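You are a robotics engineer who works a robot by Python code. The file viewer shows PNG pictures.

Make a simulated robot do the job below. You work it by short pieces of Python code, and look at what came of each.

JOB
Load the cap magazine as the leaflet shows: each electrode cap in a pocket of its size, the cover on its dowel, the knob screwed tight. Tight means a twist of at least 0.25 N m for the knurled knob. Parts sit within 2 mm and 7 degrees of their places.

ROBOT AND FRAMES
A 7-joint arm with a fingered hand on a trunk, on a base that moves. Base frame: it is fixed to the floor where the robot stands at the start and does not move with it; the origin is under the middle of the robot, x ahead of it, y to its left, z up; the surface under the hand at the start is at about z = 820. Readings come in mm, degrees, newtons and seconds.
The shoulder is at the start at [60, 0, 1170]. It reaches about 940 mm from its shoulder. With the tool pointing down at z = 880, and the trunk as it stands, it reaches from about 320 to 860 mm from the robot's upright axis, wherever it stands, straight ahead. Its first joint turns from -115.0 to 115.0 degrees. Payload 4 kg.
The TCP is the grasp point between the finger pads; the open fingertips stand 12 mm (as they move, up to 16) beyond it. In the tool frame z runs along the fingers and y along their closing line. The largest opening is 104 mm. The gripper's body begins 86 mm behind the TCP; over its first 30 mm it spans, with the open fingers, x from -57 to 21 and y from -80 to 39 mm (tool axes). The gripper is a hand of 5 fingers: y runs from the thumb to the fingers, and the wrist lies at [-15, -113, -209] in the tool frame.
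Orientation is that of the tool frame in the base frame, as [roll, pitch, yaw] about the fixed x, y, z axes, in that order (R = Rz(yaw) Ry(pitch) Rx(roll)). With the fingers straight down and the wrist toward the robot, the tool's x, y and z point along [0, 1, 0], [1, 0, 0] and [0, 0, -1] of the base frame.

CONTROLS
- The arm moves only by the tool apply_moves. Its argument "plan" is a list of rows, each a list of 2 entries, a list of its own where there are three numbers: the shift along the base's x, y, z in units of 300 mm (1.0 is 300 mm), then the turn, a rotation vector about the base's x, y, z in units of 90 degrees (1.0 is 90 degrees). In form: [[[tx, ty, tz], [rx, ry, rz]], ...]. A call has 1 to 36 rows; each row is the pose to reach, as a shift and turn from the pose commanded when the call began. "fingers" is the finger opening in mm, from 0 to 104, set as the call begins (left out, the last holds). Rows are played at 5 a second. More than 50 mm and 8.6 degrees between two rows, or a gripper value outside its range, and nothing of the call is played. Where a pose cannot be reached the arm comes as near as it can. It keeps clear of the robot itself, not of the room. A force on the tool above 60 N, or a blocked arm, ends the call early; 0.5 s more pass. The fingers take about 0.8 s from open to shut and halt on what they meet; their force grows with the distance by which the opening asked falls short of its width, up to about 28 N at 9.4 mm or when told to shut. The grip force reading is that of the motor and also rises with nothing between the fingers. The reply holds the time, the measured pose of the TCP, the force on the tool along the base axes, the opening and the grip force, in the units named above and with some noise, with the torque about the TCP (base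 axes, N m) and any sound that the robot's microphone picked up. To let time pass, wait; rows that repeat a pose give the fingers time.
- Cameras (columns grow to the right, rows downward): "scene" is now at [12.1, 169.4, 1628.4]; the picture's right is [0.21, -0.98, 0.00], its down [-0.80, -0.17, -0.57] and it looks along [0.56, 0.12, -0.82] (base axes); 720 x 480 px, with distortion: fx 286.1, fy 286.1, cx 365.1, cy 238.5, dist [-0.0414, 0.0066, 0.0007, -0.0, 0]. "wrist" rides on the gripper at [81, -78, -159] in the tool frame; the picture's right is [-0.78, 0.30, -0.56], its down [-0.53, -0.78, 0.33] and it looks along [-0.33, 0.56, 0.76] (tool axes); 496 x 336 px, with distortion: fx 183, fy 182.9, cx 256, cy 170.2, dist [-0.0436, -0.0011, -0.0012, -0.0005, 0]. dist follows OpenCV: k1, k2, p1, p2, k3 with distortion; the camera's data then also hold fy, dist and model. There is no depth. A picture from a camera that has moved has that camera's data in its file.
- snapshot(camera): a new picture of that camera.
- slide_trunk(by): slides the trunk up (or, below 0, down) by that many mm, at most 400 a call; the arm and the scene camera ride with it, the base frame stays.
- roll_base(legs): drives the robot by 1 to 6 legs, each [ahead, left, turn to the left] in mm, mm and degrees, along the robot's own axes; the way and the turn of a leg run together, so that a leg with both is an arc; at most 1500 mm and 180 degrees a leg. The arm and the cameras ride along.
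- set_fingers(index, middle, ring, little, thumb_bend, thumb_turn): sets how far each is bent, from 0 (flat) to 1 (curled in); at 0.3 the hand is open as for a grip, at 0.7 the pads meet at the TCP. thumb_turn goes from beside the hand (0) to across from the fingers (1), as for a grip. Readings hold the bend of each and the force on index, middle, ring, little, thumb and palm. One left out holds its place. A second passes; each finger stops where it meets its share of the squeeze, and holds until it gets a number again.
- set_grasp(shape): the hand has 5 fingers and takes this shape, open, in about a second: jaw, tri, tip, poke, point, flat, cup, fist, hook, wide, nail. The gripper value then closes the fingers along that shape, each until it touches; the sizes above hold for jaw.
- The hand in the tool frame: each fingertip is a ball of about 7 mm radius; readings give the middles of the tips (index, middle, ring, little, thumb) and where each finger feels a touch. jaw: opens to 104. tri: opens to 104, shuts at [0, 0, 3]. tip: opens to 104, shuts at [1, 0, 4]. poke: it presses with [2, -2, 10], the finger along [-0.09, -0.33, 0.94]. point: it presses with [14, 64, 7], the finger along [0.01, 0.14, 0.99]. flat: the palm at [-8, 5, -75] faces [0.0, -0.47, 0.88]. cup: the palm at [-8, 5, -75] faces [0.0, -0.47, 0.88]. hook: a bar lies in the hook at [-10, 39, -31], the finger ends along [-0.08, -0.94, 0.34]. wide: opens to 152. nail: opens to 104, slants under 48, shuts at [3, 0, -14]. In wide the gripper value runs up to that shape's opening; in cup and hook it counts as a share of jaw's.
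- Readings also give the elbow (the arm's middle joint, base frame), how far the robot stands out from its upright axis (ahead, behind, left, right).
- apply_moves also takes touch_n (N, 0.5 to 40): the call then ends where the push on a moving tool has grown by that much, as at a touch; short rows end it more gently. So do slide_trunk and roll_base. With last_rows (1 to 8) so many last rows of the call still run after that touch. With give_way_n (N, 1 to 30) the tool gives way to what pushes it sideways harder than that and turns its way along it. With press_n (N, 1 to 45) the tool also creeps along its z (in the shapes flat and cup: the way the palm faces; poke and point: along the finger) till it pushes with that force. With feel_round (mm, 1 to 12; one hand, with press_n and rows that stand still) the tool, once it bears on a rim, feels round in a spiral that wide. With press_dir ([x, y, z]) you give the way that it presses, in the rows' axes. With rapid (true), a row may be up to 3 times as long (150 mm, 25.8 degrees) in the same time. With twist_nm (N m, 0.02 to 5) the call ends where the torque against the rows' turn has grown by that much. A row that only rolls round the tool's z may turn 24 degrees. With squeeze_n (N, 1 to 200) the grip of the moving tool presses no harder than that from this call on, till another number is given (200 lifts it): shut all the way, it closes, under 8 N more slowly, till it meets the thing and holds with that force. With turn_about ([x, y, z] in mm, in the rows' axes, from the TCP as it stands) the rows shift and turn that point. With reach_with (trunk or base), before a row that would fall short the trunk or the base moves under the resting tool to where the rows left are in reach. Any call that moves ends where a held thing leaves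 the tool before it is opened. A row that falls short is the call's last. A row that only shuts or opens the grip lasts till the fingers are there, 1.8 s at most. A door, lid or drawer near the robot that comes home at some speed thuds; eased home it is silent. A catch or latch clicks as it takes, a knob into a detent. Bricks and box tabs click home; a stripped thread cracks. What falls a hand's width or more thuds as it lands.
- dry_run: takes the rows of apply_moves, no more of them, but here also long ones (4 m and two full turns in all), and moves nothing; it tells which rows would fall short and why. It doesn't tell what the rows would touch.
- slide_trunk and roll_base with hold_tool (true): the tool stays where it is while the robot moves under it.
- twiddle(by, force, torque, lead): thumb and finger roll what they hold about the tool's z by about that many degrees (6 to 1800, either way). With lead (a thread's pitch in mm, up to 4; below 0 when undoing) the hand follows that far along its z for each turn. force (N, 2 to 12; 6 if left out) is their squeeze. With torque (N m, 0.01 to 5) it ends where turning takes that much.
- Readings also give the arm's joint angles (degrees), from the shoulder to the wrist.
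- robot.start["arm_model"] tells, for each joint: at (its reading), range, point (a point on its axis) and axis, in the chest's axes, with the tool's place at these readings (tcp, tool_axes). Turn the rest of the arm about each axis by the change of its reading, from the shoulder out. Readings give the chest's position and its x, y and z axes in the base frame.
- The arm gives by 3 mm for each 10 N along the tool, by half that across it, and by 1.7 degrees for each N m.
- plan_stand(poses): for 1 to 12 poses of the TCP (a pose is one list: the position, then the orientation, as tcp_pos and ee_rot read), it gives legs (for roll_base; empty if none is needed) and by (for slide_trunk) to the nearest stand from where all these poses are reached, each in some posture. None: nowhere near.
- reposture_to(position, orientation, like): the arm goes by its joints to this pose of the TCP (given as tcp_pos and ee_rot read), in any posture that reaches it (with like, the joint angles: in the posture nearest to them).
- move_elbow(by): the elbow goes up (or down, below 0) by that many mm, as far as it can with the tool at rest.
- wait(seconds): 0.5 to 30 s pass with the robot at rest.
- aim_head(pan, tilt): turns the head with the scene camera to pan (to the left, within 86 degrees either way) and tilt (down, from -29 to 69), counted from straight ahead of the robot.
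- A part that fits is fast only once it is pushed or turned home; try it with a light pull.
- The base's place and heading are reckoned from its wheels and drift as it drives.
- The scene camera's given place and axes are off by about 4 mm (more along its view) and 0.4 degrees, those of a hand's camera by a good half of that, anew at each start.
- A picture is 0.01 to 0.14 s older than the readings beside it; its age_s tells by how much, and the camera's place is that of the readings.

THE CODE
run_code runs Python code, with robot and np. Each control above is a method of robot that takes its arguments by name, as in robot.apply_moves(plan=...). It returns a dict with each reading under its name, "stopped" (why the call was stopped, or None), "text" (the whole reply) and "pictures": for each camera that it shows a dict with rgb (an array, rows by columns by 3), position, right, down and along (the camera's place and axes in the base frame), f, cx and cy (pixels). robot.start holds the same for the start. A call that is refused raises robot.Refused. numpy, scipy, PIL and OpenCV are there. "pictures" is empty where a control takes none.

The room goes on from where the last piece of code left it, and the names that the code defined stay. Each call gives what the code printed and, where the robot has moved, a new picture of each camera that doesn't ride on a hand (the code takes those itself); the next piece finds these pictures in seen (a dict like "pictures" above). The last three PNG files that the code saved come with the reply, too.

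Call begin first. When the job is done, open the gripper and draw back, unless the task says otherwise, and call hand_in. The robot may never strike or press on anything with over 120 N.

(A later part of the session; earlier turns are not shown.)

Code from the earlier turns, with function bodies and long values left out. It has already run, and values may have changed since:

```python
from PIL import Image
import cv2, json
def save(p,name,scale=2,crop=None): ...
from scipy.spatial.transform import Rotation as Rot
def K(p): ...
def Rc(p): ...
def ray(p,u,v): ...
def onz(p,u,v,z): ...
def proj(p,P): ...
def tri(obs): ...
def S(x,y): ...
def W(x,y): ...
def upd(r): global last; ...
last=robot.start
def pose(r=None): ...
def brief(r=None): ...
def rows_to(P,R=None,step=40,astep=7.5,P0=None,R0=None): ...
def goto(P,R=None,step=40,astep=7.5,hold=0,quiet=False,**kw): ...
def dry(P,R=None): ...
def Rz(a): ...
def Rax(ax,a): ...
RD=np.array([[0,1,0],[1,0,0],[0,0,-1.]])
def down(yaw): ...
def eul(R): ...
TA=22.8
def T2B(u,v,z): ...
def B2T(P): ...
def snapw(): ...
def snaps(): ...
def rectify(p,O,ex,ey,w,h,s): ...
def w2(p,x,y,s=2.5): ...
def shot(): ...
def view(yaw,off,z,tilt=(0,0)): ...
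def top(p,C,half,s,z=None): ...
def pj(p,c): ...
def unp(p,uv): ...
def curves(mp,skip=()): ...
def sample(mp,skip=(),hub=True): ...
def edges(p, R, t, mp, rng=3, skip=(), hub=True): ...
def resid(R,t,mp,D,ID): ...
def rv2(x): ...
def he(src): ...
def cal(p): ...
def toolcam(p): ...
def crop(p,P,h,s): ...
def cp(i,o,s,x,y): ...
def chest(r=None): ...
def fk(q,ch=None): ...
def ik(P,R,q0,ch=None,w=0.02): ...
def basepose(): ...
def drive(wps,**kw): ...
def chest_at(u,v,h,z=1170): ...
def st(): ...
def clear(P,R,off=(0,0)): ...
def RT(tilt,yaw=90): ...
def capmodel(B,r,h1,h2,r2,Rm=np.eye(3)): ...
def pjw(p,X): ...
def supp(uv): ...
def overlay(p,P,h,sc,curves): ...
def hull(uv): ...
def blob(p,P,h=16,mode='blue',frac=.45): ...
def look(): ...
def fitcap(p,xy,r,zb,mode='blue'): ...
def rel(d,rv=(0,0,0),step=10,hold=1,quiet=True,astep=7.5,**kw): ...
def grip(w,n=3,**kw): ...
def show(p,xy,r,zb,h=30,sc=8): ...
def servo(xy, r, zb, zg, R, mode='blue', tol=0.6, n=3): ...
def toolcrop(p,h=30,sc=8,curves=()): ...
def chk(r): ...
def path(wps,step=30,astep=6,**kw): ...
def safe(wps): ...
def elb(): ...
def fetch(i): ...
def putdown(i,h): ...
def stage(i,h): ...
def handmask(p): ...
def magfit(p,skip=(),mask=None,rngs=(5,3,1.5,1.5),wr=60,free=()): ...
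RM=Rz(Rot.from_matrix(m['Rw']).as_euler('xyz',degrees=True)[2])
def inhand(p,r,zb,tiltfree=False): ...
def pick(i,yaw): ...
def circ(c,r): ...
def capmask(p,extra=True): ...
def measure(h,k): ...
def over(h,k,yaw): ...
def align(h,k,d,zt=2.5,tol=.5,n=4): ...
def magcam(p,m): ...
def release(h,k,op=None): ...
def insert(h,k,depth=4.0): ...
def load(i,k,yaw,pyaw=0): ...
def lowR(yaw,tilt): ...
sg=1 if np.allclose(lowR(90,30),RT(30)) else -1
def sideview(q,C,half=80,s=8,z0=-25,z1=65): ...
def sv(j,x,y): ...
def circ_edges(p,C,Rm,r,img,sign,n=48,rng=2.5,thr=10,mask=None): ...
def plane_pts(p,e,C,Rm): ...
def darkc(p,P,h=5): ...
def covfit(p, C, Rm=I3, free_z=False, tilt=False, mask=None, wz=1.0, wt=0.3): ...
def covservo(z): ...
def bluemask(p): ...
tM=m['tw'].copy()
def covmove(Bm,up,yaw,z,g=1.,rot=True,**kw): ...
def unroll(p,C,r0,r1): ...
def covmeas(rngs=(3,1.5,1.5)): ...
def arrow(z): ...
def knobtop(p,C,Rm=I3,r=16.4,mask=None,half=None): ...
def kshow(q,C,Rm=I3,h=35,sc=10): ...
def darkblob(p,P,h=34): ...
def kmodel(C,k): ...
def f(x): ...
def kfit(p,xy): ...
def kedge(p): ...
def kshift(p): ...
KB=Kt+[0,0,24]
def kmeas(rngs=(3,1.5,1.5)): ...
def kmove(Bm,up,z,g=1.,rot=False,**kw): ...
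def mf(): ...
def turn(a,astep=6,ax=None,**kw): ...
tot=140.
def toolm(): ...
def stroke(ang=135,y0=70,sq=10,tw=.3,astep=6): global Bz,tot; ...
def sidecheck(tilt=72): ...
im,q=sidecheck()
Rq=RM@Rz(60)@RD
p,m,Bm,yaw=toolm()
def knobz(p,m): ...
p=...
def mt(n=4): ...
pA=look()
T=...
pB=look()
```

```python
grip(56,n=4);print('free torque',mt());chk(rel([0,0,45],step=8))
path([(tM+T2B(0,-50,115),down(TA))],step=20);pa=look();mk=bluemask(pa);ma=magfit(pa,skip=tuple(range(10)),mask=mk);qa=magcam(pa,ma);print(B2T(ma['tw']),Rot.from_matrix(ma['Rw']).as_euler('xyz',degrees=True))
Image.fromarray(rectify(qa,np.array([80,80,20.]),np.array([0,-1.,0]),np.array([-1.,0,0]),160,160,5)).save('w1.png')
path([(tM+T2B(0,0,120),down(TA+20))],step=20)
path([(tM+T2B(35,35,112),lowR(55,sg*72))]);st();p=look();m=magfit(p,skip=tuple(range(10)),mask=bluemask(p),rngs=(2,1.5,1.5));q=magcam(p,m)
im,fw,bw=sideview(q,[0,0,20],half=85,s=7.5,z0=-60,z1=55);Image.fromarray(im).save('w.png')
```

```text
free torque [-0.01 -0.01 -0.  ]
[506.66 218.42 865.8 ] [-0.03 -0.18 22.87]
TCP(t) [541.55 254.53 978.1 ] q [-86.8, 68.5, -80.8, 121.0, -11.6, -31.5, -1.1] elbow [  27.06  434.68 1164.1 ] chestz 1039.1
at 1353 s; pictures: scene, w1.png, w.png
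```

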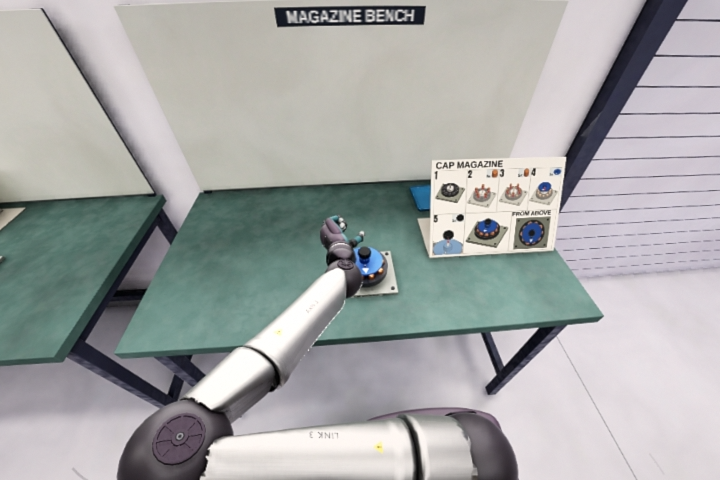

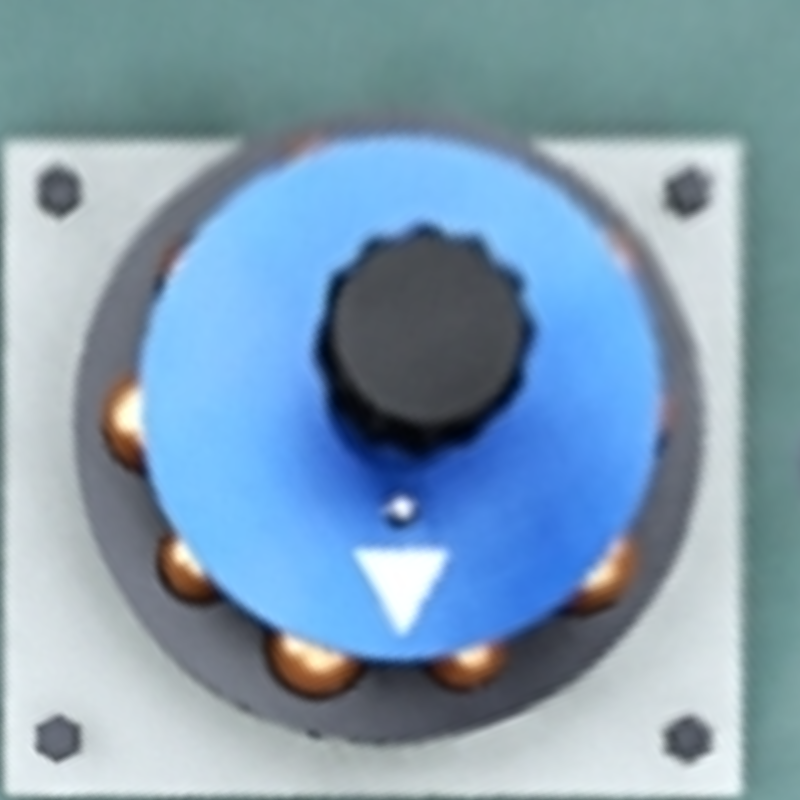

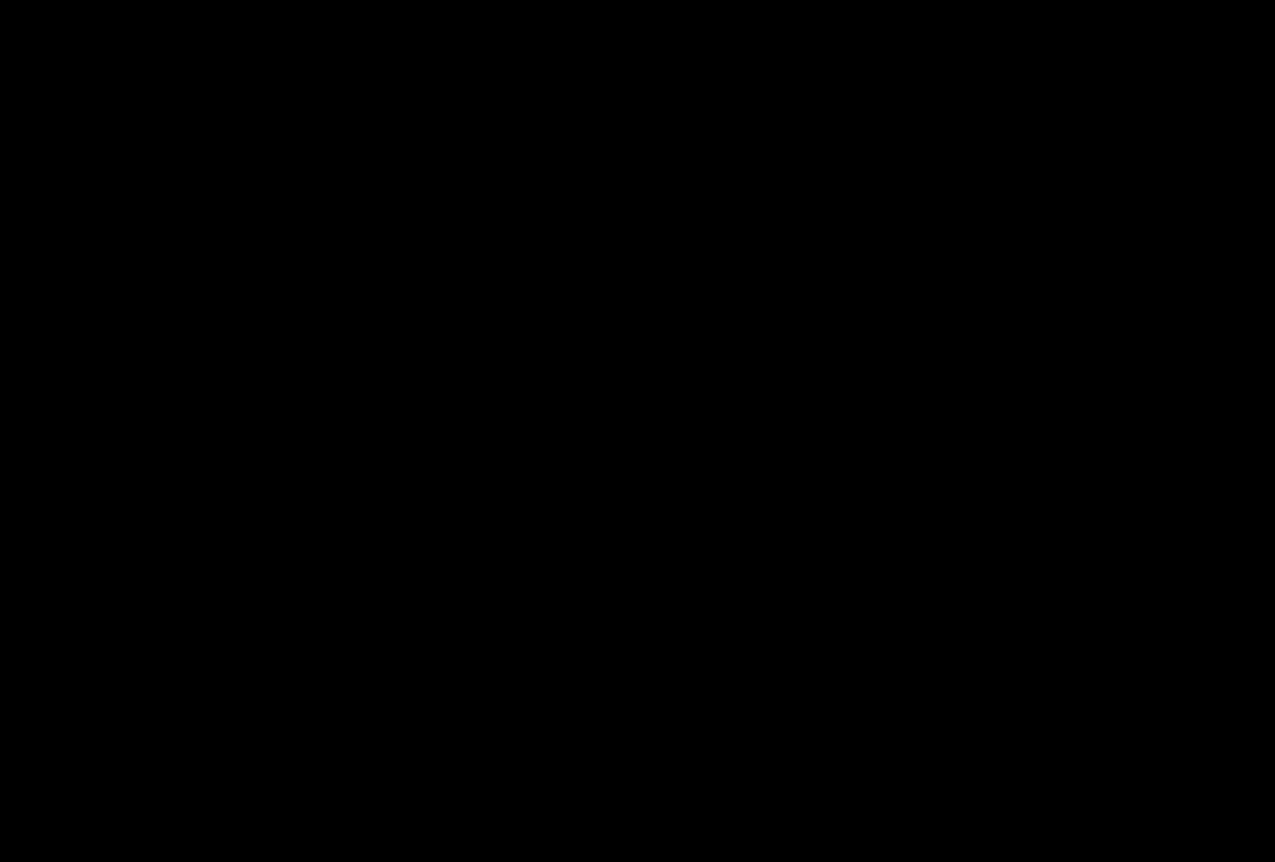

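```python
im,fw,bw=sideview(p,tM+[0,0,20],half=85,s=7.5,z0=-60,z1=55);Image.fromarray(im).save('w.png')
path([(tM+T2B(0,0,150),down(TA+20))]);st()
path([(T2B(430,120,1160),down(TA))],fingers=104);upd(robot.set_grasp(shape='jaw'));st();brief()
pf=look();save(pf,'w1.png',2.5)
```

```text
TCP(t) [ 506.76  219.25 1014.6 ] q [-5.7, 13.5, 2.0, 102.8, 14.4, 28.1, -22.7] elbow [  92.72  120.7  1379.3 ] chestz 1039.7
TCP(t) [ 429.03  120.02 1161.2 ] q [-3.3, -7.7, -4.4, 100.3, -0.2, 50.0, -0.4] elbow [ -36.49  107.76 1386.7 ] chestz 1039.7
t 1359.9 stop None pos [349.0, 276.9, 1161.2] rot [179.7, -0.2, 112.7] F [1.0, -0.2, -0.3] T [-0.02, 0.03, 0.05] w 97.6 gf 0.0 ff [0.1, 0.0, 0.1, 0.0, 0.1, 0.1]
at 1361 s; pictures: scene, w.png, w1.png
```

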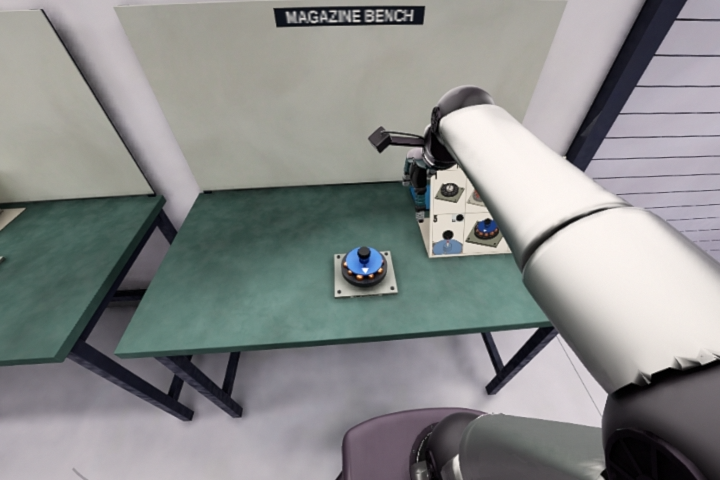

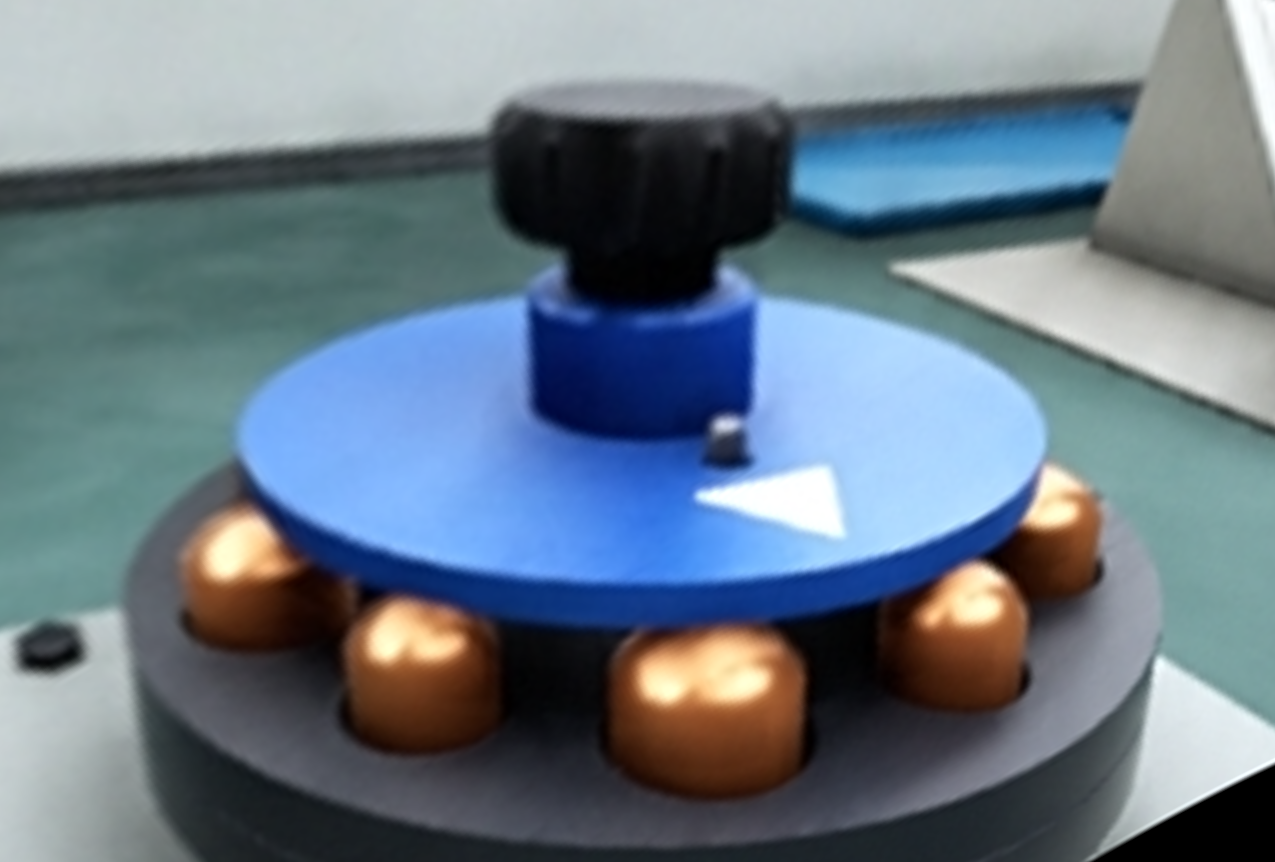

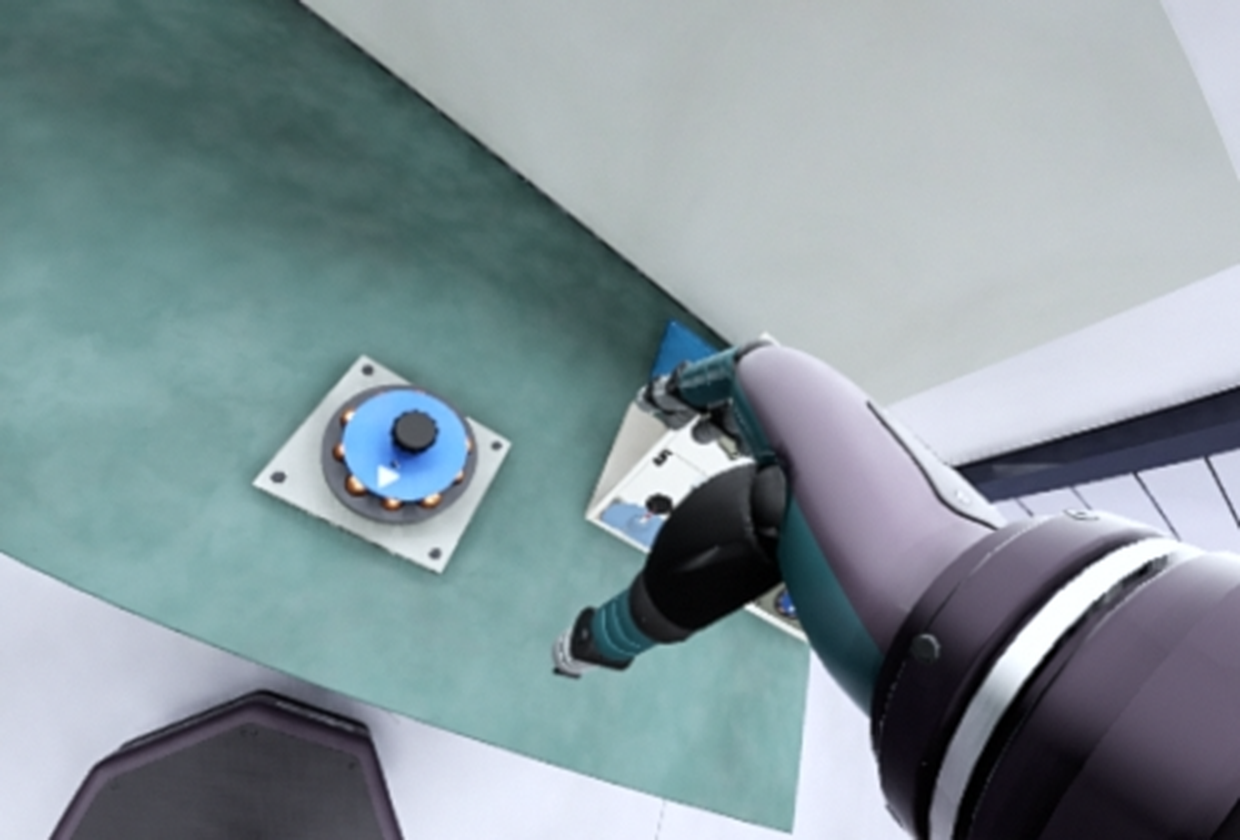

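Request:
hand_in()

```text
Handed in.
```

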